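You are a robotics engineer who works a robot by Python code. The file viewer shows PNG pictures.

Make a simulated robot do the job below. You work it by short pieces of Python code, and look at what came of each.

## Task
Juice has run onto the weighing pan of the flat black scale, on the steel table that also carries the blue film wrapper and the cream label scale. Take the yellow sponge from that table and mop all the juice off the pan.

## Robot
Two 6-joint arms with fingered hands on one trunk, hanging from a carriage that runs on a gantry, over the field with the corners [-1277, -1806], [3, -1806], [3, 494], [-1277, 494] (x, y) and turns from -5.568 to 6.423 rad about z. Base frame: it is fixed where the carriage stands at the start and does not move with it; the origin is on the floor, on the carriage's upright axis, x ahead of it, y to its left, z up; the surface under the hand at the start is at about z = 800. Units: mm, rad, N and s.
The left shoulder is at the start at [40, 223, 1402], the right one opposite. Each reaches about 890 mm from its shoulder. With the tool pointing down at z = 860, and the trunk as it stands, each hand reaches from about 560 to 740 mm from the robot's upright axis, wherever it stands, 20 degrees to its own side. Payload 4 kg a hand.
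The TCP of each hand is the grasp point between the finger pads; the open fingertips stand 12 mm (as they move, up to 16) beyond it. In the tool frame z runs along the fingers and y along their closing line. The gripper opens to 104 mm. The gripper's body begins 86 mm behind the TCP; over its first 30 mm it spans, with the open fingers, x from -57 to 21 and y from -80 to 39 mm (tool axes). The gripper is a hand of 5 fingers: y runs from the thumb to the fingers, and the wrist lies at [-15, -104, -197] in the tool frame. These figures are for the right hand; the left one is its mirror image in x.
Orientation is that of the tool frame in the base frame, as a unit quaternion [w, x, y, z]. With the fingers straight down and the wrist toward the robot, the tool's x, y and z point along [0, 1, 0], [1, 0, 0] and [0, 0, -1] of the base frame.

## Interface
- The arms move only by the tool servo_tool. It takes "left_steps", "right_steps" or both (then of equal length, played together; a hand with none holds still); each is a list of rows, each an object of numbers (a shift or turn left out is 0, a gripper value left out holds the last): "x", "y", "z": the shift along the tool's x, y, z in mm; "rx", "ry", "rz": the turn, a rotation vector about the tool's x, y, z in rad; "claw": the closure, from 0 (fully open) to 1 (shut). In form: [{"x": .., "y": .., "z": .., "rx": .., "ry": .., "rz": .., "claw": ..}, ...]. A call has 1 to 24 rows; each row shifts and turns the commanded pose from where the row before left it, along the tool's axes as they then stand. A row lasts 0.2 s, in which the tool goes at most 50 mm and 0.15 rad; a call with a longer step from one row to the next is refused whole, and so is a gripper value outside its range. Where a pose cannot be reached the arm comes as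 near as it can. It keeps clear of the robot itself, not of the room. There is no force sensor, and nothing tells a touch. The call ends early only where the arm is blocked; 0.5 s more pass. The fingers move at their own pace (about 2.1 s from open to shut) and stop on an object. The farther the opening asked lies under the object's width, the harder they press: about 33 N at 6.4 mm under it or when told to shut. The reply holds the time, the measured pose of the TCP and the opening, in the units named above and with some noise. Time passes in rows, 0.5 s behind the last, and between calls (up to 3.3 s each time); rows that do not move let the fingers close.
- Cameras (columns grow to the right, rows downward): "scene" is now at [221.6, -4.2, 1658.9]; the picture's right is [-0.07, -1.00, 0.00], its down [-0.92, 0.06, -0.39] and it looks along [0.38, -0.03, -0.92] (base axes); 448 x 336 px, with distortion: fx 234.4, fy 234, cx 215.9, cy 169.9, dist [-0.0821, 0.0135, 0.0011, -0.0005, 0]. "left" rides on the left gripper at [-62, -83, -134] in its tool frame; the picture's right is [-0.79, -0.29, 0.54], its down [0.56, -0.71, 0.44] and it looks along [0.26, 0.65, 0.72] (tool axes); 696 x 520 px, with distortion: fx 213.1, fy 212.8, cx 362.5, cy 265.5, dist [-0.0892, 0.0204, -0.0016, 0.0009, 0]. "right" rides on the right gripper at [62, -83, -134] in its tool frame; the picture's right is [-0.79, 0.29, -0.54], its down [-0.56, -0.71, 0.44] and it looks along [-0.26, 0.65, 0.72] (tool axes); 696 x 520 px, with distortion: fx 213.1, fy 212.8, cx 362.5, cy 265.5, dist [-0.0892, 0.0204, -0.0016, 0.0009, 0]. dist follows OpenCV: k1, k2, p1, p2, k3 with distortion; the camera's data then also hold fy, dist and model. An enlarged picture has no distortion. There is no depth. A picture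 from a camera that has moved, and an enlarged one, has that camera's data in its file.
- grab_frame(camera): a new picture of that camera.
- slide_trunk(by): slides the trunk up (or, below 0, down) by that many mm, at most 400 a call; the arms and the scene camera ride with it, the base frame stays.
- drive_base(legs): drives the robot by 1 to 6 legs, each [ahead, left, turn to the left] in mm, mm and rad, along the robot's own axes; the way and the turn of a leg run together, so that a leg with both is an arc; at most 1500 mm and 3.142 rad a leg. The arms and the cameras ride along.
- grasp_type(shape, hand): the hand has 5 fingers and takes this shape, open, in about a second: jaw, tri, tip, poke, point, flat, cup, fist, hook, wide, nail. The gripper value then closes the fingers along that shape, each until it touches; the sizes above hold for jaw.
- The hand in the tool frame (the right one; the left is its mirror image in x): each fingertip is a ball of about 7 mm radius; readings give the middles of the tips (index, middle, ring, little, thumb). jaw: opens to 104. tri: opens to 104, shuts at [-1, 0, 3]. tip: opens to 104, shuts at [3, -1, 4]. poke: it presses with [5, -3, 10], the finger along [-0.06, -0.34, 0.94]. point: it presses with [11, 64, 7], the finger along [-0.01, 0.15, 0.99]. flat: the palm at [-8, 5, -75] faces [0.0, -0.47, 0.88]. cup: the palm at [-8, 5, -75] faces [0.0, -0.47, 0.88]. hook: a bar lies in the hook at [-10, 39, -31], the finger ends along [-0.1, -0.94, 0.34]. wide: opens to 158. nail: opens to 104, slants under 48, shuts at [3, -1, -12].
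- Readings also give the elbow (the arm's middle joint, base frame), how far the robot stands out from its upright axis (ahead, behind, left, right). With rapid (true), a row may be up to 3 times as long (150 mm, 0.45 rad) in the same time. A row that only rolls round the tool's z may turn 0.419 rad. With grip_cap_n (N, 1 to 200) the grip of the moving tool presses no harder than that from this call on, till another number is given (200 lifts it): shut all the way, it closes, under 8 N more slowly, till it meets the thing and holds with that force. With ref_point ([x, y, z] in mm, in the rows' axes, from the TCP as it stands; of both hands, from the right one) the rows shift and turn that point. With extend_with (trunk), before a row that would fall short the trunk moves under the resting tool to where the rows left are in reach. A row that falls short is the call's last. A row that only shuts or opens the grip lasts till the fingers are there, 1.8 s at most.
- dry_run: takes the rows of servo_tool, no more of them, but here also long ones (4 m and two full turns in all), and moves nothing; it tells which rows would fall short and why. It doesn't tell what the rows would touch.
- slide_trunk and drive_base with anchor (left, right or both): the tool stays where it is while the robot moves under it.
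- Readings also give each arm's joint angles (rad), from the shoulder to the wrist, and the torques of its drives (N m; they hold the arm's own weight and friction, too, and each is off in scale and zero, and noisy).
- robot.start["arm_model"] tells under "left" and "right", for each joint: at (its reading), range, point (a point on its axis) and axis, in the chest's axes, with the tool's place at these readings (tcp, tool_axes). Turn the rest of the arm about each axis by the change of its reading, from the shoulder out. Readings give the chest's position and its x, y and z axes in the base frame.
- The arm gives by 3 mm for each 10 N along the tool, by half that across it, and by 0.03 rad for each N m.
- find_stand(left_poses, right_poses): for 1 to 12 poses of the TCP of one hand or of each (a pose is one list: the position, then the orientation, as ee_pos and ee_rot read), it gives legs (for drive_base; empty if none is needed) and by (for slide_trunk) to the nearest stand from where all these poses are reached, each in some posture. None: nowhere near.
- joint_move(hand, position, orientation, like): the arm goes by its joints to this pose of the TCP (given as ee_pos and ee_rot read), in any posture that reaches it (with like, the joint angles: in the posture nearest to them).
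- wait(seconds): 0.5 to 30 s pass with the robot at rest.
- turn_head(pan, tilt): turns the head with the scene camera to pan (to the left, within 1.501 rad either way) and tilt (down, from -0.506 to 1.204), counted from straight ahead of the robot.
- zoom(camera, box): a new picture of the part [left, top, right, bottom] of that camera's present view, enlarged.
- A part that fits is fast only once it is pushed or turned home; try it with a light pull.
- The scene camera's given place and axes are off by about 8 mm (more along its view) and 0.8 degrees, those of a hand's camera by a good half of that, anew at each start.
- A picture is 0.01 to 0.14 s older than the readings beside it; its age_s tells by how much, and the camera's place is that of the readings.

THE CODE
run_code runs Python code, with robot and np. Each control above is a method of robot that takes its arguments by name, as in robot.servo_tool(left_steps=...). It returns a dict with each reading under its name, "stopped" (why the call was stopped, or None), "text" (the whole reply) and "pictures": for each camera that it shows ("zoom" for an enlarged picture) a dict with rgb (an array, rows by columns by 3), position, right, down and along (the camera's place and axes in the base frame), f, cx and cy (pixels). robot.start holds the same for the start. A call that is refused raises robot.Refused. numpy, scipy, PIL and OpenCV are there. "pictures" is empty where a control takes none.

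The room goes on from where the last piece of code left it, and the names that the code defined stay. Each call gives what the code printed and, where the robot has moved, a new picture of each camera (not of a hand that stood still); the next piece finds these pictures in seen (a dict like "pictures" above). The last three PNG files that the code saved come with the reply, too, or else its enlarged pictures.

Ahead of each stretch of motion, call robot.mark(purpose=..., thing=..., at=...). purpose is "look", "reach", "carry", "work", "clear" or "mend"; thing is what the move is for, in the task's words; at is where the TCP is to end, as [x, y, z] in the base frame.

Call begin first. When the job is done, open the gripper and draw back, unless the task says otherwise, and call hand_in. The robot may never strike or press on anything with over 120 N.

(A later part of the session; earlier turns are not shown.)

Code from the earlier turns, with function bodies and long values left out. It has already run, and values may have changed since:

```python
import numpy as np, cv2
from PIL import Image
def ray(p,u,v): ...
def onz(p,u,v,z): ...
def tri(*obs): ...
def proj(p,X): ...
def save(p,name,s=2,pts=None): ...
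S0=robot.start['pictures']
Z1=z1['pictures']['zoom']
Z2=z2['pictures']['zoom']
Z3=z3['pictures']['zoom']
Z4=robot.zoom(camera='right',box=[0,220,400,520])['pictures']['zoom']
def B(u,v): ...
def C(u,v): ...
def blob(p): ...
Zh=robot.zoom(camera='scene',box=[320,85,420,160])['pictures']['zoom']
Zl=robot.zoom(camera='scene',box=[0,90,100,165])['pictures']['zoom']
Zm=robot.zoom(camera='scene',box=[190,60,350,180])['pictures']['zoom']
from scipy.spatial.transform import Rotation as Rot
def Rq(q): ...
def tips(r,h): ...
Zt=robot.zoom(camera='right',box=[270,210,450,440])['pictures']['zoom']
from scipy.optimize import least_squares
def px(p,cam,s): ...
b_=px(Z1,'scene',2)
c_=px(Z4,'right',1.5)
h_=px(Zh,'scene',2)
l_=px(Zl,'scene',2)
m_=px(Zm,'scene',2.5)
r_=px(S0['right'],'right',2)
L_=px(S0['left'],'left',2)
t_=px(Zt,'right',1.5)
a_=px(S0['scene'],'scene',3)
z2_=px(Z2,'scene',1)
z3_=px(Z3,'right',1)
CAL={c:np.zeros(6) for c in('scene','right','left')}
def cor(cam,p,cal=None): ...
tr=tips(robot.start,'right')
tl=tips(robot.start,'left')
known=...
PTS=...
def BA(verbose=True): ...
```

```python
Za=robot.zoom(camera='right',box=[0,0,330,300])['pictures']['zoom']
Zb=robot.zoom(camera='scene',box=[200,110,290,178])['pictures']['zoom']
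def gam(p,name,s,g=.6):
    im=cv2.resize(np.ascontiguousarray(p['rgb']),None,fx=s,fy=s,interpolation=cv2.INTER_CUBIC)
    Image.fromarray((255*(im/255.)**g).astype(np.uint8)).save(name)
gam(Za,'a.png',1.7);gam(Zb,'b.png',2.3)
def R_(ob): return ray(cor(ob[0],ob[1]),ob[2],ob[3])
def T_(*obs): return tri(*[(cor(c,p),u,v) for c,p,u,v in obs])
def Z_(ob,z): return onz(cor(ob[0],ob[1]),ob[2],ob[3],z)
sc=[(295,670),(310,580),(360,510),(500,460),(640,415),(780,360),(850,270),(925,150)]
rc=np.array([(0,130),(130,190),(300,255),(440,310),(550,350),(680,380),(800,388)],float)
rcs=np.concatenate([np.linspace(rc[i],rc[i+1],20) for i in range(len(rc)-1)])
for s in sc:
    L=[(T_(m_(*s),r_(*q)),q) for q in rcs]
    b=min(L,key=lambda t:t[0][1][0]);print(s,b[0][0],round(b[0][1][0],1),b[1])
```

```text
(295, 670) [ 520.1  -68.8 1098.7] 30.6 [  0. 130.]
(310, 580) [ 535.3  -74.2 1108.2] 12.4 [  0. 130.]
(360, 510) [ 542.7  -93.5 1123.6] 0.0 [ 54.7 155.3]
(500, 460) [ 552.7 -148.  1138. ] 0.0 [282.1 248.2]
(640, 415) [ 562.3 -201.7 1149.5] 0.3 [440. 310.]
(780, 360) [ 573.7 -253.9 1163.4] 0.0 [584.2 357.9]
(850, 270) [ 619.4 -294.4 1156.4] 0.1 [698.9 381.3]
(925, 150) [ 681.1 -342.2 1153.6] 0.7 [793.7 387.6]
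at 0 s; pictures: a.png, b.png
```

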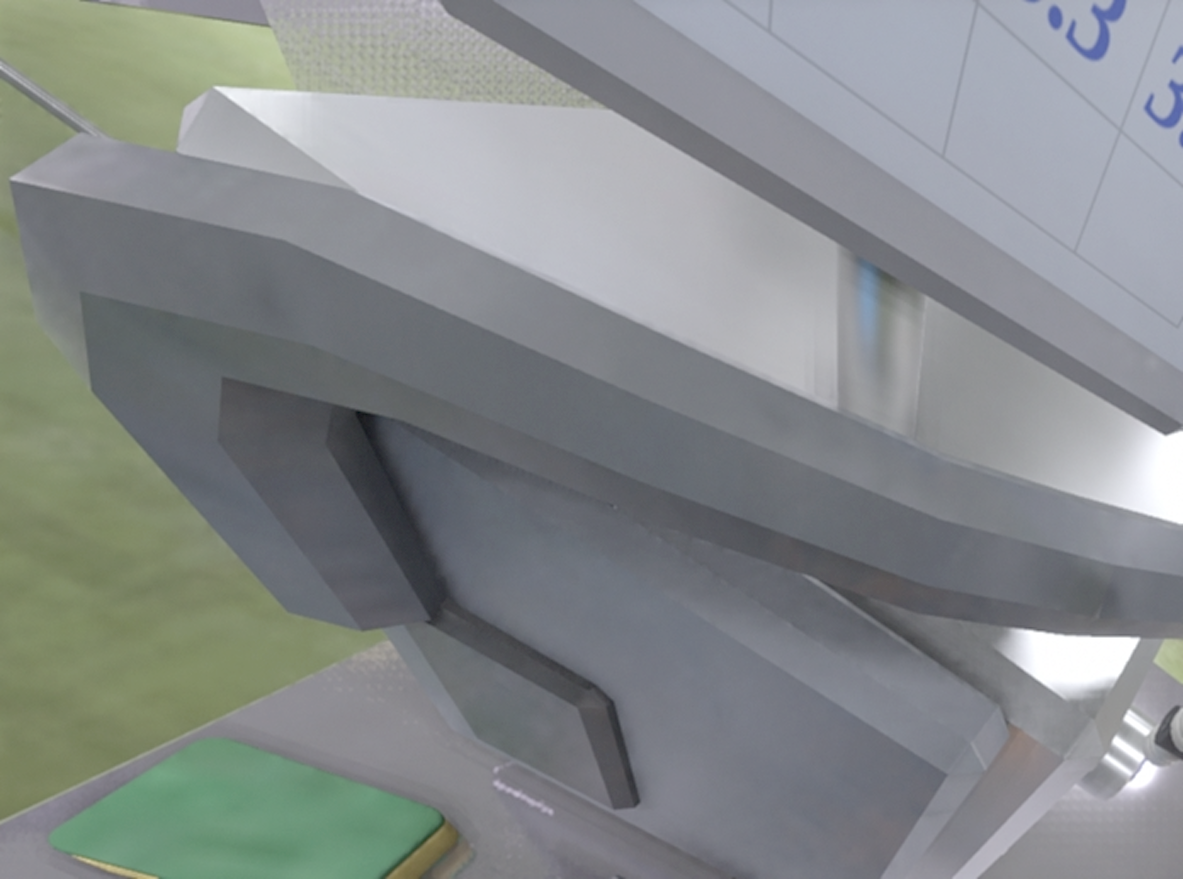

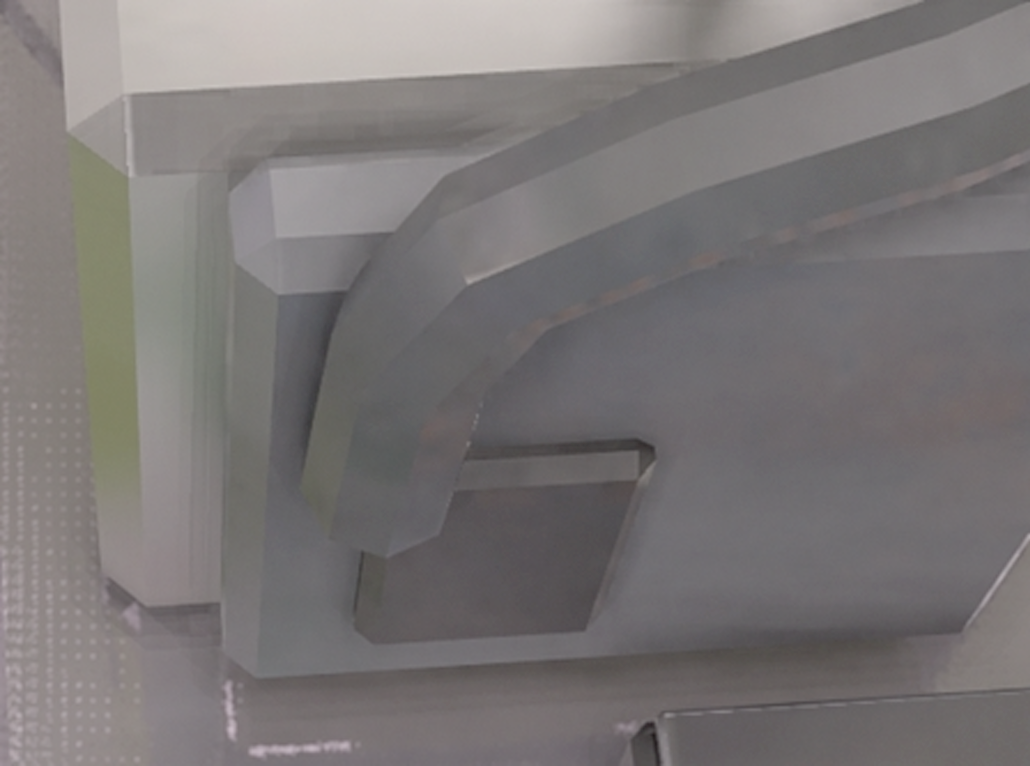

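```python
za_=px(Za,'right',1.7);zb_=px(Zb,'scene',2.3)
for s,q in [((387,555),(362,630)),((440,535),(430,622)),((332,540),(288,610)),((465,282),(12,181)),((445,176),(85,134)),((125,97),(217,88)),((588,630),(620,808)),((638,480),(580,706))]:
    print(T_(zb_(*s),za_(*q)))
def Rdown(yaw): # tool y at angle yaw from base x
    c,s=np.cos(yaw),np.sin(yaw)
    return np.array([[-s,c,0],[c,s,0],[0,0,-1.]])
def quat(R):
    q=Rot.from_matrix(R).as_quat();return [float(q[3]),float(q[0]),float(q[1]),float(q[2])]
y0=np.radians(8.3)
poses=[[476,-35,815]+quat(Rdown(y0)),[440,-40,920]+quat(Rdown(y0)),[330,-310,897]+quat(Rdown(y0)),[450,-310,897]+quat(Rdown(y0)),[390,-350,897]+quat(Rdown(y0))]
print(robot.find_stand(right_poses=poses))
AM=robot.start['arm_model']['right']
def fk(q,h='right'):
    am=robot.start['arm_model'][h];R=np.eye(3);t=np.zeros(3);P=[]
    for i in range(7):
        p=np.array(am['point'][i]);P.append(R@p+t)
        a=np.array(am['axis'][i])
        if np.linalg.norm(a)<.5: continue
        Ri=Rot.from_rotvec(a/np.linalg.norm(a)*(q[i]-am['at'][i])).as_matrix()
        t=t+R@(p-Ri@p);R=R@Ri
    return R@np.array(am['tcp'])+t,R@np.array(am['tool_axes']).T,P
lo=np.array(AM['range'])[:,0];hi=np.array(AM['range'])[:,1];idx=[0,1,3,4,5,6]
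def ik(p,R,chest,q0=None,head=0):
    Rc=Rot.from_rotvec([0,0,head]).as_matrix()
    p=Rc.T@(np.array(p)-chest);R=Rc.T@R
    q=np.array(AM['at'] if q0 is None else q0,float)
    def f(x):
        q[idx]=x;pp,RR,_=fk(q);return np.r_[pp-p,300*Rot.from_matrix(RR@R.T).as_rotvec()]
    s=least_squares(f,np.clip(q[idx],lo[idx]+.02,hi[idx]-.02),bounds=(lo[idx]+.01,hi[idx]-.01));q[idx]=s.x
    return q.copy(),np.linalg.norm(s.fun),np.array(fk(q)[2])@Rc.T+chest
np.set_printoptions(precision=2,suppress=True)
for ch in ([0,0,1402],[-100,0,1402],[-150,50,1402],[-150,100,1402],[-150,100,1302]):
    print(ch)
    for P in poses:
        q,e,J=ik(P[:3],Rq(P[3:]),np.array(ch,float));print('  ',P[:3],q,round(e,1),J[3].round(),J[5].round())
```

```text
(array([530.2, -79.3, 982.5]), [0.6311158070075422, 0.6311158070074563])
(array([537.8, -93.8, 989.2]), [5.625341228144908, 5.625341228144955])
(array([527.5, -64.3, 988.4]), [4.619217605765443, 4.619217605765522])
(array([ 526.9,  -86.4, 1132.9]), [1.5667416492180766, 1.566741649218019])
(array([ 545.5,  -83. , 1140.4]), [6.053124371616407, 6.0531243716164935])
(array([ 606.2,  -11.9, 1100.9]), [0.532841270879857, 0.532841270879996])
(array([ 542.6, -151.9,  888. ]), [0.6583940884686456, 0.6583940884688319])
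(array([ 541.9, -150.7,  995.5]), [0.0763062653871778, 0.0763062653868853])
{'stopped': None, 'text': 'legs: [[-75.0, 75.0, 0.0], [0.0, 0.0, 0.262]]\nby: 0.0', 'legs': [[-75.0, 75.0, 0.0], [0.0, 0.0, 0.262]], 'by': 0.0, 'pictures': {}}
[0, 0, 1402]
   [476, -35, 815] [ 0.07 -0.39  0.    1.3  -0.26 -0.75 -0.12] 43.0 [  93.  -92. 1087.] [ 393. -110.  995.]
   [440, -40, 920] [-0.02 -0.39  0.    1.78 -0.08 -1.17 -0.29] 83.8 [  64.  -92. 1083.] [ 372. -165. 1092.]
   [330, -310, 897] [-0.49  0.29  0.    2.17  0.24 -1.01  0.02] 0.0 [ -88. -320. 1096.] [ 229. -340. 1094.]
   [450, -310, 897] [-0.1   0.2   0.    1.88  0.26 -1.13 -0.09] 0.0 [  36. -291. 1063.] [ 349. -340. 1094.]
   [390, -350, 897] [-0.32  0.41  0.    2.01  0.37 -1.02  0.03] 0.0 [ -29. -360. 1093.] [ 289. -380. 1094.]
[-100, 0, 1402]
   [476, -35, 815] [ 0.37 -0.39  0.    0.88 -0.48 -0.66  0.17] 3.1 [  82.  -92. 1116.] [ 377.  -68. 1011.]
   [440, -40, 920] [ 0.26 -0.39  0.    1.42 -0.22 -1.08 -0.13] 50.6 [  52.  -92. 1103.] [ 365. -124. 1103.]
   [330, -310, 897] [-0.16  0.21  0.    1.94  0.26 -1.12 -0.07] 0.0 [ -85. -295. 1065.] [ 229. -340. 1094.]
   [450, -310, 897] [ 0.2   0.14  0.    1.55  0.24 -1.11 -0.16] 0.0 [  39. -272. 1075.] [ 349. -340. 1094.]
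   [390, -350, 897] [ 0.02  0.3   0.    1.73  0.37 -1.1  -0.11] 0.0 [ -24. -323. 1074.] [ 289. -380. 1094.]
[-150, 50, 1402]
   [476, -35, 815] [ 0.54 -0.28  0.    0.68 -0.35 -0.6   0.14] 0.0 [  85.  -77. 1134.] [ 375.  -65. 1012.]
   [440, -40, 920] [ 0.34 -0.38  0.    1.33 -0.32 -1.05 -0.07] 0.0 [  25.  -45. 1111.] [ 339.  -70. 1117.]
   [330, -310, 897] [-0.02  0.34  0.    1.76  0.4  -1.09 -0.09] 0.0 [ -85. -287. 1077.] [ 229. -340. 1094.]
   [450, -310, 897] [ 0.38  0.23  0.    1.28  0.36 -1.04 -0.24] 0.0 [  43. -251. 1102.] [ 349. -340. 1094.]
   [390, -350, 897] [ 0.19  0.37  0.    1.5   0.49 -1.05 -0.2 ] 0.0 [ -20. -298. 1093.] [ 289. -380. 1094.]
[-150, 100, 1402]
   [476, -35, 815] [ 0.51 -0.21  0.    0.79 -0.19 -0.66  0.01] 0.0 [  79.  -52. 1122.] [ 375.  -65. 1012.]
   [440, -40, 920] [ 0.33 -0.27  0.    1.4  -0.2  -1.1  -0.11] 0.0 [  27.  -30. 1099.] [ 339.  -70. 1117.]
   [330, -310, 897] [-0.02  0.48  0.    1.7   0.54 -1.02 -0.1 ] 0.0 [ -85. -282. 1096.] [ 229. -340. 1094.]
   [450, -310, 897] [ 0.41  0.33  0.    1.2   0.48 -1.01 -0.31] 0.0 [  48. -234. 1116.] [ 349. -340. 1094.]
   [390, -350, 897] [ 0.22  0.48  0.    1.41  0.62 -1.01 -0.26] 0.0 [ -15. -281. 1110.] [ 289. -380. 1094.]
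[-150, 100, 1302]
   [476, -35, 815] [ 0.44 -0.25  0.    1.21 -0.19 -1.02 -0.07] 0.0 [  61.  -37. 1014.] [ 375.  -65. 1012.]
   [440, -40, 920] [ 0.41 -0.33  0.    1.62 -0.23 -1.38 -0.15] 0.0 [  46.  -13. 1014.] [ 339.  -70. 1117.]
   [330, -310, 897] [-0.02  0.65  0.    1.95  0.62 -1.21  0.09] 0.0 [ -84. -330. 1027.] [ 229. -340. 1094.]
   [450, -310, 897] [ 0.43  0.39  0.    1.48  0.49 -1.27 -0.18] 0.0 [  49. -255. 1025.] [ 349. -340. 1094.]
   [390, -350, 897] [ 0.22  0.6   0.    1.67  0.67 -1.22 -0.09] 0.0 [ -19. -317. 1031.] [ 289. -380. 1094.]
at 0 s; pictures: scene
```

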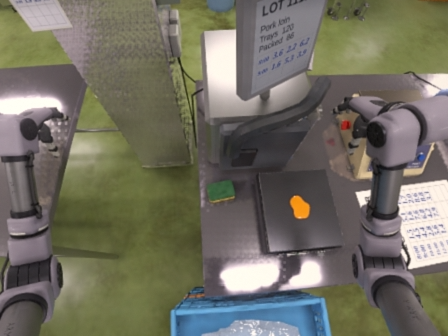

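```python
robot.mark(purpose='reach',thing='yellow sponge',at=[372,-238,1149])
r=robot.drive_base(legs=[[-140,110,0]])
print(r['text'])
```

```text
t: 1.8
left_ee_pos: [455.1, 536.9, 1085.6]
left_ee_rot: [0.0, 0.707, 0.707, 0.001]
left_gripper_width: 103.7
left_shape: jaw
left_fingertips: [[-11.0, 58.7, 3.2], [9.8, 59.6, 4.3], [30.7, 59.0, -0.2], [54.1, 54.7, -18.4], [-0.2, -57.8, 1.3]]
left_joint angles: [0.478, 0.457, 0.0, 1.655, 0.454, -1.478, 0.037]
left_joint torques: [14.93, 5.3, -1.54, 8.3, -0.71, 0.58, -0.03]
left_elbow: [72.3, 488.0, 1142.5]
right_ee_pos: [377.3, -236.9, 1149.4]
right_ee_rot: [-0.001, 0.706, 0.708, 0.0]
right_gripper_width: 103.6
right_shape: jaw
right_fingertips: [[11.3, 57.7, 1.9], [-9.7, 59.0, 3.5], [-31.2, 58.6, 0.0], [-55.0, 54.7, -17.9], [0.3, -59.3, 2.2]]
right_joint angles: [0.386, 0.391, 0.0, 2.115, 0.389, -1.817, 0.204]
right_joint torques: [14.99, 5.46, 0.81, 5.38, -0.88, 0.45, -0.11]
right_elbow: [52.0, -245.7, 1118.6]
trunk travel left (down, up): [-575.0, 225.0]
robot x, y, heading: [-137.0, 111.2, 0.002]
stands out: [668.0, 94.0, 487.0, 421.0]
chest position: [-136.6, 112.3, 1401.9]
chest axes: [[1.0, 0.0001, -0.0002], [-0.0001, 1.0, 0.0002], [0.0002, -0.0002, 1.0]]
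head pan, tilt: [-0.066, 1.175]
at 2 s; pictures: scene, right, left
```

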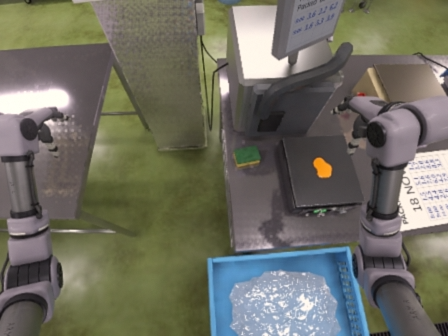

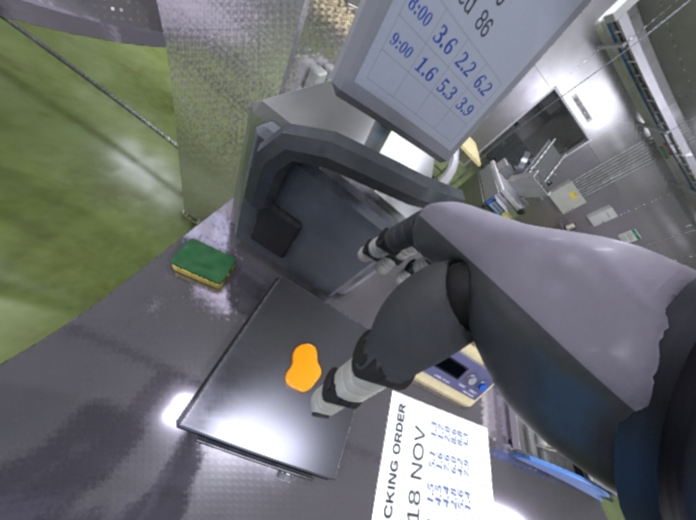

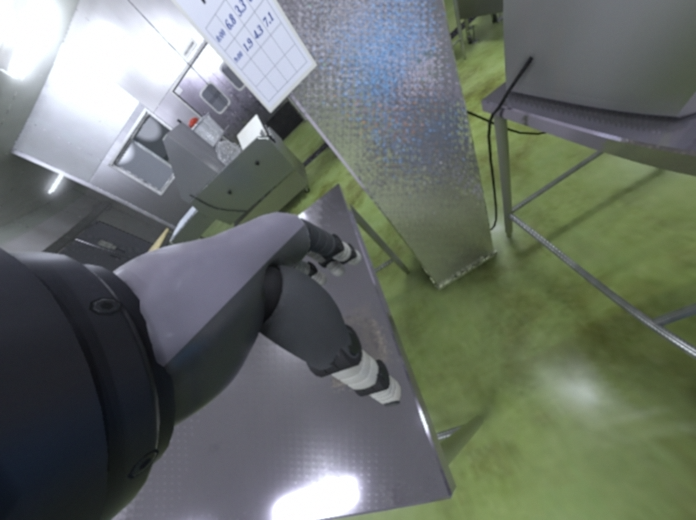

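```python
S1=dict(seen);r1=r
def ZM(cam,box): return robot.zoom(camera=cam,box=box)['pictures']['zoom']
Y1=ZM('scene',[222,115,382,235]);Y2=ZM('right',[150,190,400,490]);Y3=ZM('right',[160,215,260,305]);Y4=ZM('scene',[222,120,297,176])
gam(Y1,'a.png',2.5,.8);gam(Y2,'b.png',2,.8);gam(Y3,'c.png',1.5,.8)
```

```text
at 2 s; pictures: a.png, b.png, c.png
```

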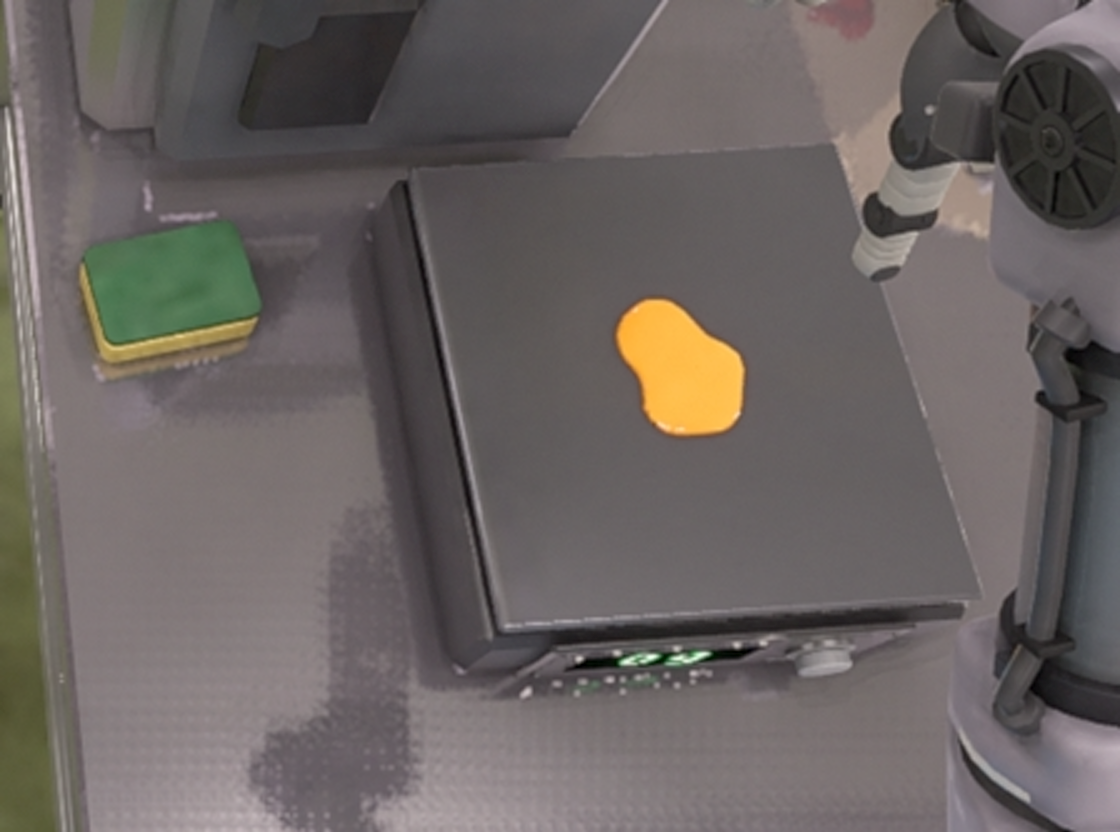

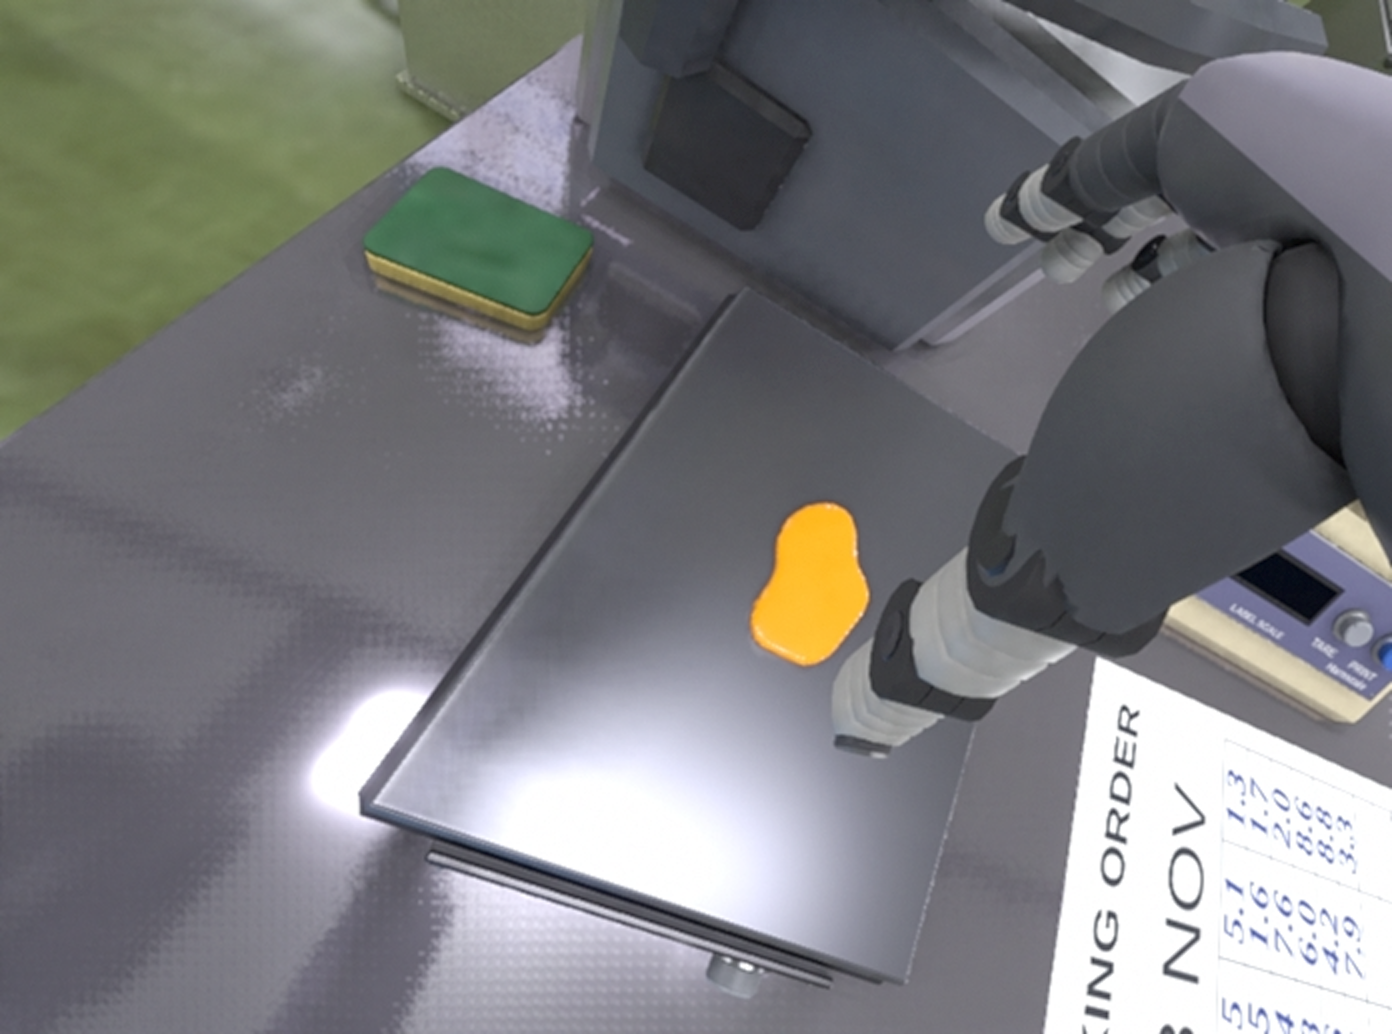

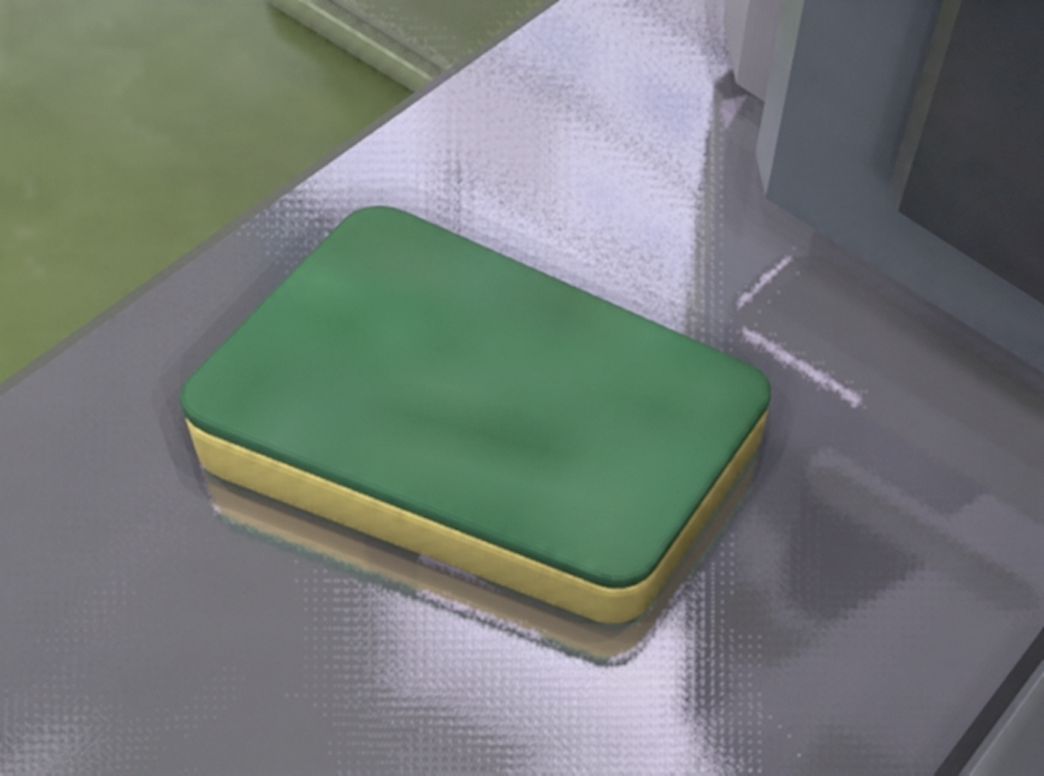

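```python
Y5=ZM('scene',[285,185,360,241])
gam(Y4,'a.png',2,.8);gam(Y5,'b.png',2,.8)
```

```text
at 2 s; pictures: a.png, b.png
```

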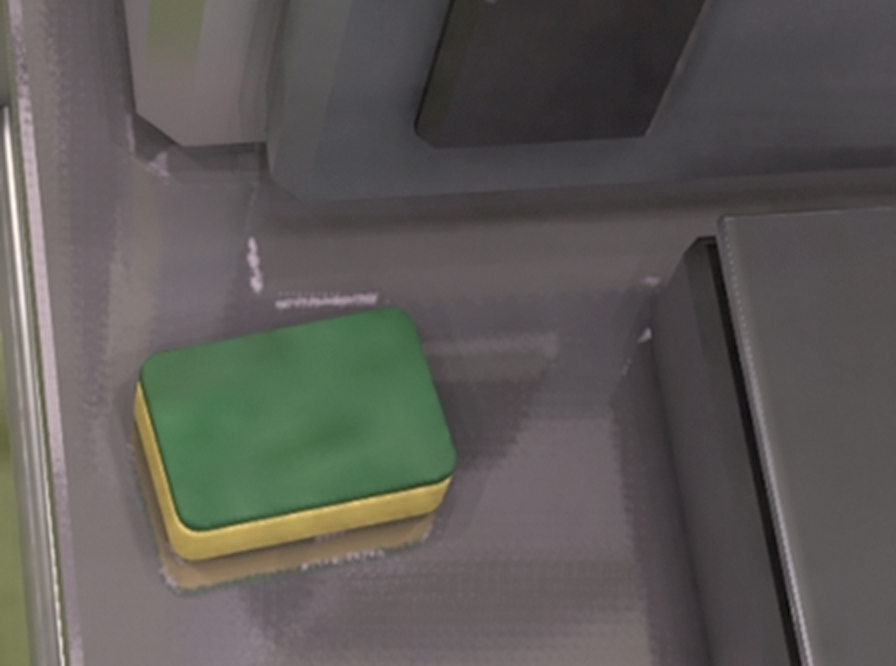

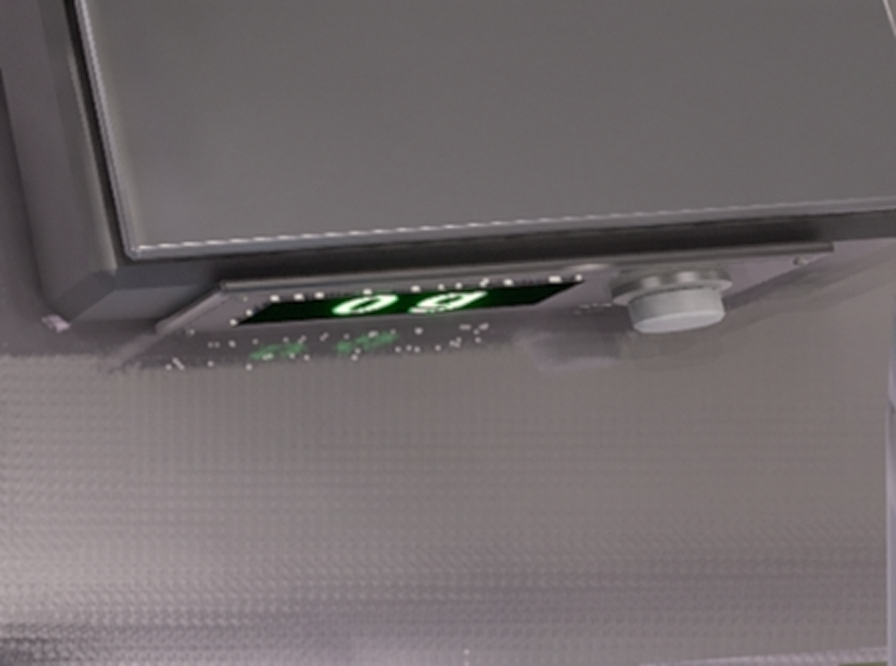

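```python
y1_=px(Y1,'scene',2.5);y2_=px(Y2,'right',2);y3_=px(Y3,'right',1.5);y4_=px(Y4,'scene',2);y5_=px(Y5,'scene',2)
for k in('spFR','spNR','spFL','machFR'): PTS.pop(k,None)
PTS['panFL']=([b_(354,165),c_(456,200),y4_(722,217),y2_(746,289)],'pan')
PTS['panFR']=([b_(678,144),c_(797,368),y1_(835,144)],'pan')
PTS['panNL']=([b_(411,537),y5_(133,248),y2_(374,803)],'pan')
PTS['panNR']=([b_(777,510),y1_(982,596),y2_(908,981)],'pan')
PTS['paper']=([b_(831,253),c_(868,541),y2_(1096,657)],'table')
PTS['stain']=([b_(703,12),c_(918,270)],'table')
PTS['doorBL']=([zb_(258,678),y4_(303,199),y3_(768,198)],None)
PTS['plateBR']=([zb_(588,630),za_(620,808),y4_(647,135)],None)
PTS['plateBL']=([zb_(374,643),y4_(436,147),y3_(900,211)],None)
PTS['leverB']=([zb_(387,555),za_(362,630),y1_(281,48),y2_(676,79)],None)
W=BA()
def greenc(p):
    r=cv2.GaussianBlur(p['rgb'],(3,3),0).astype(int)
    m=((r[...,1]-r[...,0]>18)&(r[...,1]-r[...,2]>8)&(r[...,2]>r[...,0]*.9)).astype(np.uint8)
    m=cv2.morphologyEx(m,cv2.MORPH_OPEN,np.ones((3,3),np.uint8))
    cs,_=cv2.findContours(m,cv2.RETR_EXTERNAL,cv2.CHAIN_APPROX_NONE)
    return max(cs,key=cv2.contourArea)[:,0]
for z in (815,820,825,830,835):
    for c,p in(('scene',Z2),('scene',Y4),('right',Za),('right',Y3)):
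        q=cor(c,p);P=np.array([onz(q,u,v,z)[:2] for u,v in greenc(p)],np.float32)
        print(z,c,np.round(np.hstack(cv2.minAreaRect(P)),1))
```

```text
scene [-1.46  0.48  7.27] [-0.46 -0.05  0.07]
right [ 2.86 -1.76  5.23] [ 0.    0.16 -0.17]
left [ 3.77 -2.22 -0.35] [ 0.24 -0.1   0.07]
[1.0, 0.9, 0.6, 0.1, 1.1, 0.4, 1.0, 1.1, 0.9, 0.3, 0.2, 4.1, 0.9, 1.1, 1.3]
panFL (array([ 512.66, -172.56,  880.51]), [0.5, 0.3, 1.2, 0.5]) sd [2.19 1.41 3.67]
panFR (array([ 513.62, -417.33,  880.58]), [1.9, 1.0, 1.2]) sd [2.26 2.4  3.74]
paper (array([ 442.43, -565.57,  790.19]), [2.9, 3.6, 1.7]) sd [2.76 4.14 5.69]
stain (array([ 672.6 , -527.38,  790.04]), [4.8, 1.2]) sd [3.44 3.61 5.71]
tabFL (array([1047.49,   42.11,  789.97]), [1.9, 0.9]) sd [6.38 2.74 5.65]
colR (array([964.18, 129.04,  -0.68]), [2.4, 1.3]) sd [6.73 4.1  9.27]
colL (array([961.55, 518.89,   5.11]), [5.3, 2.2]) sd [ 7.23  5.41 11.48]
filmR (array([ 966.02,  419.74, 1159.86]), [1.0, 0.3]) sd [6.4  2.88 3.37]
filmL (array([ 960.48,  557.58, 1162.21]), [0.7, 0.3]) sd [7.36 4.72 3.69]
plateTR (array([ 548.49, -155.34, 1000.99]), [0.7, 0.2]) sd [2.38 1.6  3.97]
doorTR (array([ 552.49, -285.52, 1112.88]), [1.2, 0.3]) sd [3.09 1.47 4.25]
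handleEnd (array([ 684.66, -345.29, 1155.63]), [1.7, 0.5]) sd [18.69  7.09 11.92]
signR (array([ 687.52, -281.01, 1185.01]), [0.3, 0.1]) sd [14.21  4.31  8.06]
panNL (array([ 249.08, -173.39,  880.51]), [0.7, 0.7, 0.1]) sd [1.79 1.62 3.74]
panNR (array([ 249.16, -419.36,  880.45]), [0.6, 1.3, 0.7]) sd [2.04 2.77 3.75]
doorBL (array([548.99, -46.64, 846.72]), [1.0, 0.7, 0.3]) sd [3.46 1.47 6.05]
plateBR (array([ 541.21, -151.07,  890.08]), [0.6, 0.4, 0.8]) sd [2.32 1.45 4.14]
plateBL (array([539.56, -82.2 , 891.71]), [1.1, 0.1, 0.5]) sd [3.4  1.4  5.57]
leverB (array([528.67, -81.37, 988.6 ]), [3.0, 0.8, 1.4, 6.7]) sd [2.31 1.76 3.48]
815 scene [482.2 -38.2  65.6  96.1   8.6]
815 scene [484.2 -40.3  66.2  95.8   8.6]
815 right [475.9 -24.9  67.5  99.6   9. ]
815 right [482.2 -29.3  68.5  98.8   8.9]
820 scene [480.7 -38.   65.2  95.5   8.6]
820 scene [481.9 -39.5  65.8  95.2   8.6]
820 right [475.4 -27.8  66.8  98.6   9. ]
820 right [480.3 -30.9  67.8  97.7   8.9]
825 scene [479.1 -37.8  64.9  95.    8.6]
825 scene [479.5 -38.6  65.4  94.6   8.6]
825 right [475.  -30.7  66.1  97.5   9. ]
825 right [478.3 -32.5  67.   96.7   8.9]
830 scene [477.6 -37.5  64.5  94.4   8.6]
830 scene [477.1 -37.7  65.   94.1   8.6]
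830 right [474.6 -33.5  65.4  96.4   9. ]
830 right [476.4 -34.1  66.3  95.6   8.9]
835 scene [476.1 -37.3  64.1  93.8   8.6]
835 scene [474.7 -36.8  64.6  93.5   8.6]
835 right [474.2 -36.4  64.6  95.3   9. ]
835 right [474.4 -35.7  65.6  94.6   8.9]
at 2 s; pictures: none, as the robot has not moved
```

```python
def onplane(ob,p0,n):
    o,d=R_(ob);n=np.array(n,float);return o+d*((np.array(p0)-o)@n)/(d@n)
ys=np.radians(8.8);ey=np.array([np.cos(ys),np.sin(ys),0]);ex=np.array([-np.sin(ys),np.cos(ys),0])
Cs=np.array([475,-36.5,834.])
for ob in (y4_(300,543),y4_(300,512),y4_(300,505),y3_(400,543),y3_(400,505),y3_(400,493)):
    print(onplane(ob,Cs-32.5*ey,ey))
R0=Rq(robot.start['right_ee_rot']);p0=np.array(robot.start['right_ee_pos'])
for n,ob,x in [('mid PIP',h_(220,158),-3),('mid PIP outer',h_(228,138),-8),('idx PIP',h_(166,230),19),('idx DIP',h_(122,257),18),('knuckle',h_(290,137),0),('back',h_(430,127),-10),('back2',h_(520,137),-10),('idx mcp',h_(252,195),20)]:
    print(n,R0.T@(onplane(ob,p0+x*R0[:,0],R0[:,0])-p0))
```

```text
[442.28 -37.6  803.38]
[441.75 -34.14 830.85]
[441.63 -33.38 836.84]
[442.37 -38.13 810.63]
[442.52 -39.14 833.46]
[442.57 -39.44 840.28]
mid PIP [ -3.    67.33 -41.89]
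mid PIP outer [ -8.    75.08 -41.48]
idx PIP [ 19.    43.88 -38.91]
idx DIP [ 18.    52.69 -13.64]
knuckle [  0.    47.56 -75.09]
back [ -10.     20.91 -109.72]
back2 [ -10.     -2.29 -133.2 ]
idx mcp [ 20.    25.13 -79.01]
at 2 s; pictures: none, as the robot has not moved
```

```python
from scipy.spatial.transform import Slerp
CMD={'p':np.array(r['right_ee_pos'],float),'R':Rq(r['right_ee_rot'])}
def rows_for(poses,claws=None):
    p,R=CMD['p'].copy(),CMD['R'].copy();rows=[]
    for i,(pn,Rn) in enumerate(poses):
        d=R.T@(np.array(pn,float)-p);w=Rot.from_matrix(R.T@Rn).as_rotvec()
        row=dict(zip(('x','y','z','rx','ry','rz'),map(float,np.r_[d,w])))
        if claws is not None and claws[i] is not None: row['claw']=float(claws[i])
        rows.append(row);p,R=np.array(pn,float),Rn
    return rows
def go(poses,claws=None,**k):
    r=robot.servo_tool(right_steps=rows_for(poses,claws),**k)
    CMD['p'],CMD['R']=np.array(poses[-1][0],float),poses[-1][1]
    print('stopped',r['stopped'],'t',r['t'],'pos',r['right_ee_pos'],'cmd',CMD['p'],'rot err',np.degrees(Rot.from_matrix(Rq(r['right_ee_rot'])@CMD['R'].T).as_rotvec()),'w',r['right_gripper_width'],'tq',r['right_joint torques'])
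    return r
def ease(n): 
    t=np.arange(1,n+1)/n;return .25*t+.75*(3*t*t-2*t**3)
def slerp(Ra,Rb,s): return Slerp([0,1],Rot.from_matrix([Ra,Rb]))(float(np.clip(s,0,1))).as_matrix()
Rg=Rdown(ys);pa=CMD['p'].copy();pb=np.array([450,-35,875.])
path=[(np.array([pa[0]+(pb[0]-pa[0])*s**2.3,pa[1]+(pb[1]-pa[1])*(1-(1-s)**1.3),pa[2]+(pb[2]-pa[2])*s]),slerp(CMD['R'],Rg,s)) for s in ease(11)]
rows=rows_for(path);print([round(np.linalg.norm([w['x'],w['y'],w['z']])) for w in rows])
d=robot.dry_run(right_steps=rows);print(d['text'])
for p,_ in path: print(p)
```

```text
[15, 27, 35, 41, 44, 44, 42, 38, 32, 24, 13]
right hand would fall short: row 7, 8, 9, 10 (row 7: the arm would meet the robot's body; short by 11.0 mm and 0.0 rad; the last pose is in reach with the trunk moved by 100.0 mm; with extend_with the robot looks for a place from which the rows are in reach)
right fingertips at the last pose, as now bent (base frame): [[507.0, -16.0, 872.0], [511.0, -37.0, 871.0], [515.0, -57.0, 875.0], [514.0, -82.0, 893.0], [393.0, -44.0, 873.0]]
[ 377.34 -226.41 1138.37]
[ 377.76 -208.31 1118.99]
[ 379.2  -184.81 1093.12]
[ 382.45 -158.16 1062.61]
[ 388.17 -130.53 1029.31]
[ 396.64 -103.96  995.09]
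[407.62 -80.21 961.79]
[420.18 -60.75 931.28]
[432.79 -46.56 905.41]
[443.45 -38.09 886.03]
[450. -35. 875.]
at 2 s; pictures: scene
```

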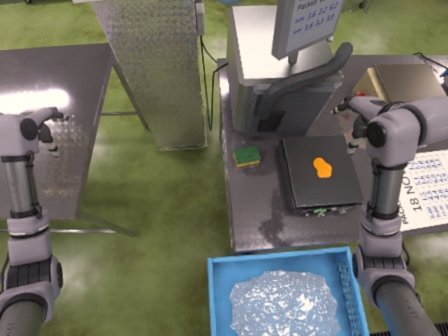

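```python
ch=np.array(r['chest position'])
for p,R in path:
    q,e,J=ik(p,R,ch);print(p,q,J[3].round())
for P in ([450,-35,875],[465,-33,826],[472,-33,826],[465,-33,860],[460,-40,900],[440,-80,920],[420,-120,930],[430,-60,900],[420,-100,960],[400,-140,980]):
    d=robot.dry_run(right_steps=rows_for([(P,Rg)]));q,e,J=ik(P,Rg,ch);print(P,q,J[3].round(),d['text'].split('\n')[0])
print(robot.find_stand(right_poses=[list(map(float,p))+quat(R) for p,R in path[4:]]+[[465,-33,826]+quat(Rg),[330,-310,915]+quat(Rg),[450,-310,915]+quat(Rg)]))
```

```text
[ 377.34 -226.41 1138.37] [ 0.37  0.34  0.    2.12  0.34 -1.81  0.17] [  49. -226. 1110.]
[ 377.76 -208.31 1118.99] [ 0.34  0.25  0.    2.1   0.26 -1.78  0.12] [  44. -196. 1098.]
[ 379.2  -184.81 1093.12] [ 0.31  0.14  0.    2.07  0.15 -1.73  0.04] [  36. -158. 1087.]
[ 382.45 -158.16 1062.61] [ 0.28  0.02  0.    2.02  0.05 -1.65 -0.03] [  26. -118. 1079.]
[ 388.17 -130.53 1029.31] [ 0.24 -0.08  0.    1.94 -0.03 -1.54 -0.08] [  15.  -84. 1076.]
[ 396.64 -103.96  995.09] [ 0.22 -0.16  0.    1.84 -0.09 -1.42 -0.12] [   8.  -57. 1077.]
[407.62 -80.21 961.79] [ 0.22 -0.21  0.    1.72 -0.13 -1.3  -0.13] [   7.  -40. 1080.]
[420.18 -60.75 931.28] [ 0.24 -0.23  0.    1.59 -0.15 -1.19 -0.13] [  11.  -32. 1083.]
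[432.79 -46.56 905.41] [ 0.26 -0.24  0.    1.46 -0.16 -1.09 -0.12] [  20.  -28. 1087.]
[443.45 -38.09 886.03] [ 0.29 -0.24  0.    1.35 -0.16 -1.01 -0.11] [  29.  -29. 1091.]
[450. -35. 875.] [ 0.32 -0.24  0.    1.29 -0.16 -0.97 -0.11] [  36.  -30. 1093.]
[450, -35, 875] [ 0.32 -0.24  0.    1.29 -0.16 -0.97 -0.11] [  36.  -30. 1093.] right hand would fall short: row 1 (row 1: the arm would meet the robot's body; short by 54.0 mm and 0.017 rad; the last pose is in reach with the trunk moved by 100.0 mm; with extend_with the robot looks for a place from which the rows are in reach)
[465, -33, 826] [ 0.39 -0.21  0.    1.02 -0.15 -0.77 -0.06] [  59.  -40. 1102.] every row is in reach
[472, -33, 826] [ 0.42 -0.2   0.    0.98 -0.15 -0.76 -0.06] [  67.  -41. 1106.] every row is in reach
[465, -33, 860] [ 0.37 -0.22  0.    1.16 -0.16 -0.89 -0.08] [  53.  -35. 1100.] right hand would fall short: row 1 (row 1: the arm would meet the robot's body; short by 24.0 mm and 0.017 rad; the last pose is in reach with the trunk moved by 50.0 mm; with extend_with the robot looks for a place from which the rows are in reach)
[460, -40, 900] [ 0.35 -0.23  0.    1.33 -0.15 -1.04 -0.11] [  46.  -32. 1097.] right hand would fall short: row 1 (row 1: the arm would meet the robot's body; short by 37.0 mm and 0.017 rad; the last pose is in reach with the trunk moved by 50.0 mm; with extend_with the robot looks for a place from which the rows are in reach)
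[440, -80, 920] [ 0.29 -0.16  0.    1.5  -0.06 -1.15 -0.15] [  29.  -57. 1085.] every row is in reach
[420, -120, 930] [ 0.23 -0.06  0.    1.62  0.04 -1.22 -0.16] [  13.  -89. 1075.] every row is in reach
[430, -60, 900] [ 0.25 -0.2   0.    1.47 -0.11 -1.09 -0.15] [  17.  -41. 1083.] right hand would fall short: row 1 (row 1: the arm would meet the robot's body; short by 13.0 mm and 0.0 rad; the last pose is in reach with the trunk moved by 50.0 mm; with extend_with the robot looks for a place from which the rows are in reach)
[420, -100, 960] [ 0.26 -0.12  0.    1.69 -0.02 -1.3  -0.16] [  19.  -68. 1079.] every row is in reach
[400, -140, 980] [ 0.22 -0.01  0.    1.82  0.09 -1.39 -0.14] [   7. -108. 1072.] every row is in reach
{'stopped': None, 'text': 'legs: [[137.1, 75.0, 0.0]]\nby: 0.0', 'legs': [[137.1, 75.0, 0.0]], 'by': 0.0, 'pictures': {}}
at 2 s; pictures: scene
```

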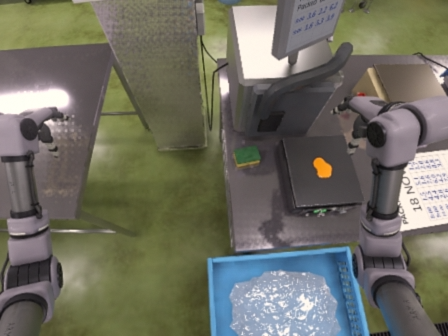

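```python
for dx,dy in((0,50),(0,70),(20,60),(30,70)):
    c2=ch+[dx,dy,0];print(dx,dy)
    for P in ([420,-60,931],[450,-35,875],[472,-33,826],[450,-60,920],[320,-310,910],[460,-290,910],[450,-360,910]):
        q,e,J=ik(P,Rg,c2);print('  ',P,q,round(e,1),J[3].round())
```

```text
0 50
   [420, -60, 931] [ 0.24 -0.09  0.    1.62  0.01 -1.22 -0.16] 0.0 [  13.  -30. 1076.]
   [450, -35, 875] [ 0.31 -0.13  0.    1.33 -0.03 -1.   -0.15] 0.0 [  37.  -17. 1086.]
   [472, -33, 826] [ 0.41 -0.11  0.    1.02 -0.02 -0.79 -0.13] 0.0 [  67.  -22. 1100.]
   [450, -60, 920] [ 0.32 -0.08  0.    1.47  0.02 -1.15 -0.16] 0.0 [  39.  -33. 1086.]
   [320, -310, 910] [-0.11  0.71  0.    1.69  0.76 -0.91 -0.09] 0.0 [ -95. -284. 1138.]
   [460, -290, 910] [ 0.44  0.42  0.    1.17  0.6  -1.02 -0.37] 0.0 [  64. -200. 1130.]
   [450, -360, 910] [ 0.5   0.53  0.    0.99  0.77 -0.98 -0.53] 0.0 [  73. -235. 1157.]
0 70
   [420, -60, 931] [ 0.24 -0.03  0.    1.63  0.06 -1.22 -0.16] 0.0 [  13.  -29. 1075.]
   [450, -35, 875] [ 0.31 -0.08  0.    1.33  0.02 -1.01 -0.16] 0.0 [  37.  -12. 1085.]
   [472, -33, 826] [ 0.41 -0.07  0.    1.03  0.03 -0.8  -0.16] 0.0 [  67.  -15. 1099.]
   [450, -60, 920] [ 0.32 -0.03  0.    1.48  0.07 -1.15 -0.16] 0.0 [  40.  -30. 1085.]
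   [320, -310, 910] [-0.1   0.75  0.    1.65  0.82 -0.88 -0.13] 0.0 [ -92. -275. 1148.]
   [460, -290, 910] [ 0.46  0.45  0.    1.11  0.64 -1.01 -0.41] 0.0 [  69. -190. 1138.]
   [450, -360, 910] [ 0.56  0.55  0.    0.89  0.81 -0.97 -0.61] 0.0 [  84. -221. 1169.]
20 60
   [420, -60, 931] [ 0.18 -0.07  0.    1.7   0.03 -1.24 -0.16] 0.0 [  14.  -28. 1069.]
   [450, -35, 875] [ 0.25 -0.11  0.    1.42 -0.01 -1.03 -0.16] 0.0 [  37.  -12. 1078.]
   [472, -33, 826] [ 0.34 -0.1   0.    1.14 -0.   -0.83 -0.15] 0.0 [  65.  -17. 1089.]
   [450, -60, 920] [ 0.26 -0.06  0.    1.56  0.04 -1.18 -0.16] 0.0 [  41.  -31. 1078.]
   [320, -310, 910] [-0.19  0.78  0.    1.73  0.8  -0.85 -0.05] 0.0 [ -94. -292. 1156.]
   [460, -290, 910] [ 0.37  0.46  0.    1.25  0.64 -1.03 -0.35] 0.0 [  62. -204. 1125.]
   [450, -360, 910] [ 0.43  0.58  0.    1.07  0.82 -0.99 -0.51] 0.0 [  70. -238. 1152.]
30 70
   [420, -60, 931] [ 0.15 -0.04  0.    1.74  0.06 -1.25 -0.16] 0.0 [  15.  -28. 1066.]
   [450, -35, 875] [ 0.22 -0.09  0.    1.46  0.01 -1.04 -0.17] 0.0 [  38.   -9. 1074.]
   [472, -33, 826] [ 0.3  -0.08  0.    1.19  0.02 -0.85 -0.16] 0.0 [  64.  -13. 1084.]
   [450, -60, 920] [ 0.23 -0.03  0.    1.6   0.07 -1.19 -0.16] 0.0 [  41.  -29. 1074.]
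   [320, -310, 910] [-0.24  0.83  0.    1.74  0.83 -0.8  -0.04] 0.0 [ -92. -294. 1169.]
   [460, -290, 910] [ 0.34  0.49  0.    1.27  0.67 -1.02 -0.34] 0.0 [  62. -203. 1126.]
   [450, -360, 910] [ 0.4   0.61  0.    1.09  0.85 -0.98 -0.51] 0.0 [  71. -237. 1153.]
at 2 s; pictures: none, as the robot has not moved
```

```python
robot.mark(purpose='reach',thing='yellow sponge',at=[450,-35,875])
r=robot.drive_base(legs=[[0,70,0]]);print(r['stopped'],r['right_ee_pos'],r['robot x, y, heading'])
CMD={'p':np.array(r['right_ee_pos'],float),'R':Rq(r['right_ee_rot'])}
pa=CMD['p'].copy()
path=[(np.array([pa[0]+(pb[0]-pa[0])*s**2.3,pa[1]+(pb[1]-pa[1])*(1-(1-s)**1.15),pa[2]+(pb[2]-pa[2])*s]),slerp(CMD['R'],Rg,s)) for s in ease(10)]
d=robot.dry_run(right_steps=rows_for(path));print(d['text'])
if 'every row is in reach' in d['text']:
    r=go(path)
```

```text
None [378.3, -168.1, 1149.4] [-134.8, 180.8, -0.001]
every row is in reach
right fingertips at the last pose, as now bent (base frame): [[506.0, -15.0, 872.0], [510.0, -36.0, 871.0], [513.0, -57.0, 875.0], [513.0, -81.0, 893.0], [392.0, -44.0, 873.0]]
stopped None t 5.7 pos [451.3, -34.2, 875.7] cmd [450. -35. 875.] rot err [ 0.   0.  -0.2] w 103.5 tq [16.44, -1.97, 0.84, 7.46, -0.89, 0.35, -0.17]
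at 6 s; pictures: scene, right, left
```

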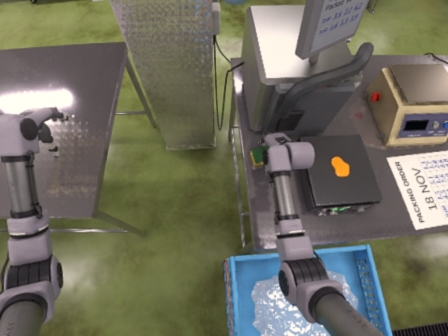

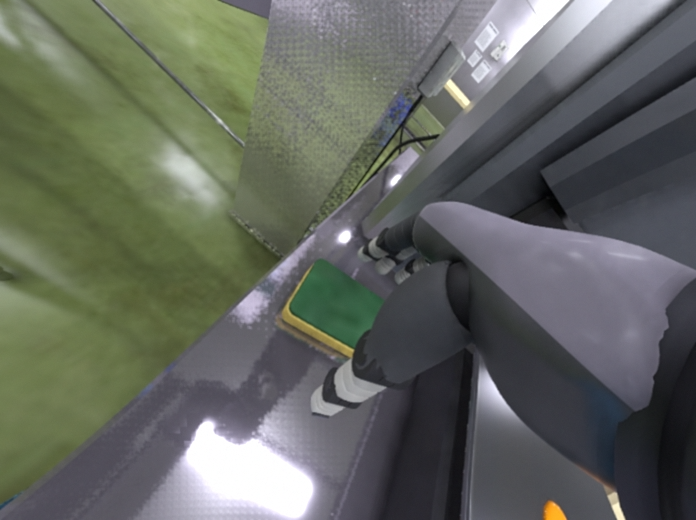

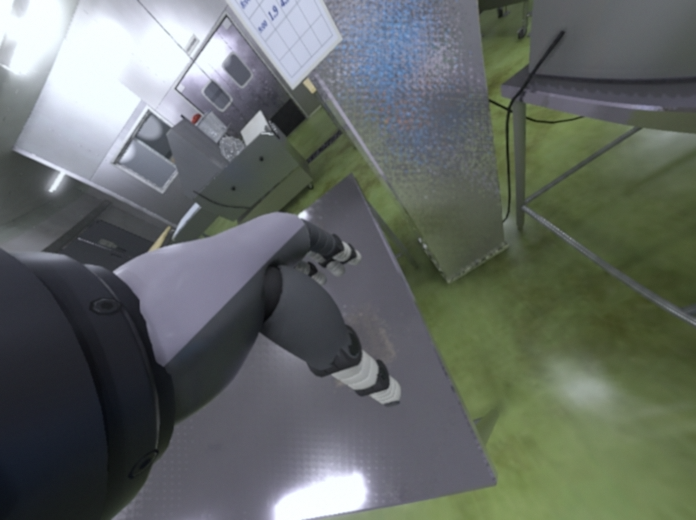

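```python
S2=dict(seen);r2=r
X1=ZM('right',[260,220,440,400]);X2=ZM('right',[400,130,660,330]);X3=ZM('scene',[235,115,385,227])
def rrect(c,yaw,w,l,rad,z,n=8):
    e1=np.array([np.cos(yaw),np.sin(yaw)]);e2=np.array([-np.sin(yaw),np.cos(yaw)]);P=[]
    for k,(a,b) in enumerate(((1,1),(-1,1),(-1,-1),(1,-1))):
        for t in np.linspace(0,np.pi/2,n)+k*np.pi/2:
            P.append(np.r_[np.array(c[:2])+e1*(a*(w/2-rad)+rad*np.cos(t))+e2*(b*(l/2-rad)+rad*np.sin(t)),z])
    return np.array(P)
save(cor('right',X1),'a.png',2,np.r_[rrect(Cs,ys,65,94,8,835),rrect(Cs,ys,65,94,8,802)[8:16]])
gam(X2,'b.png',1.6,.7);gam(X3,'c.png',2.5,.8)
```

```text
at 6 s; pictures: a.png, b.png, c.png
```

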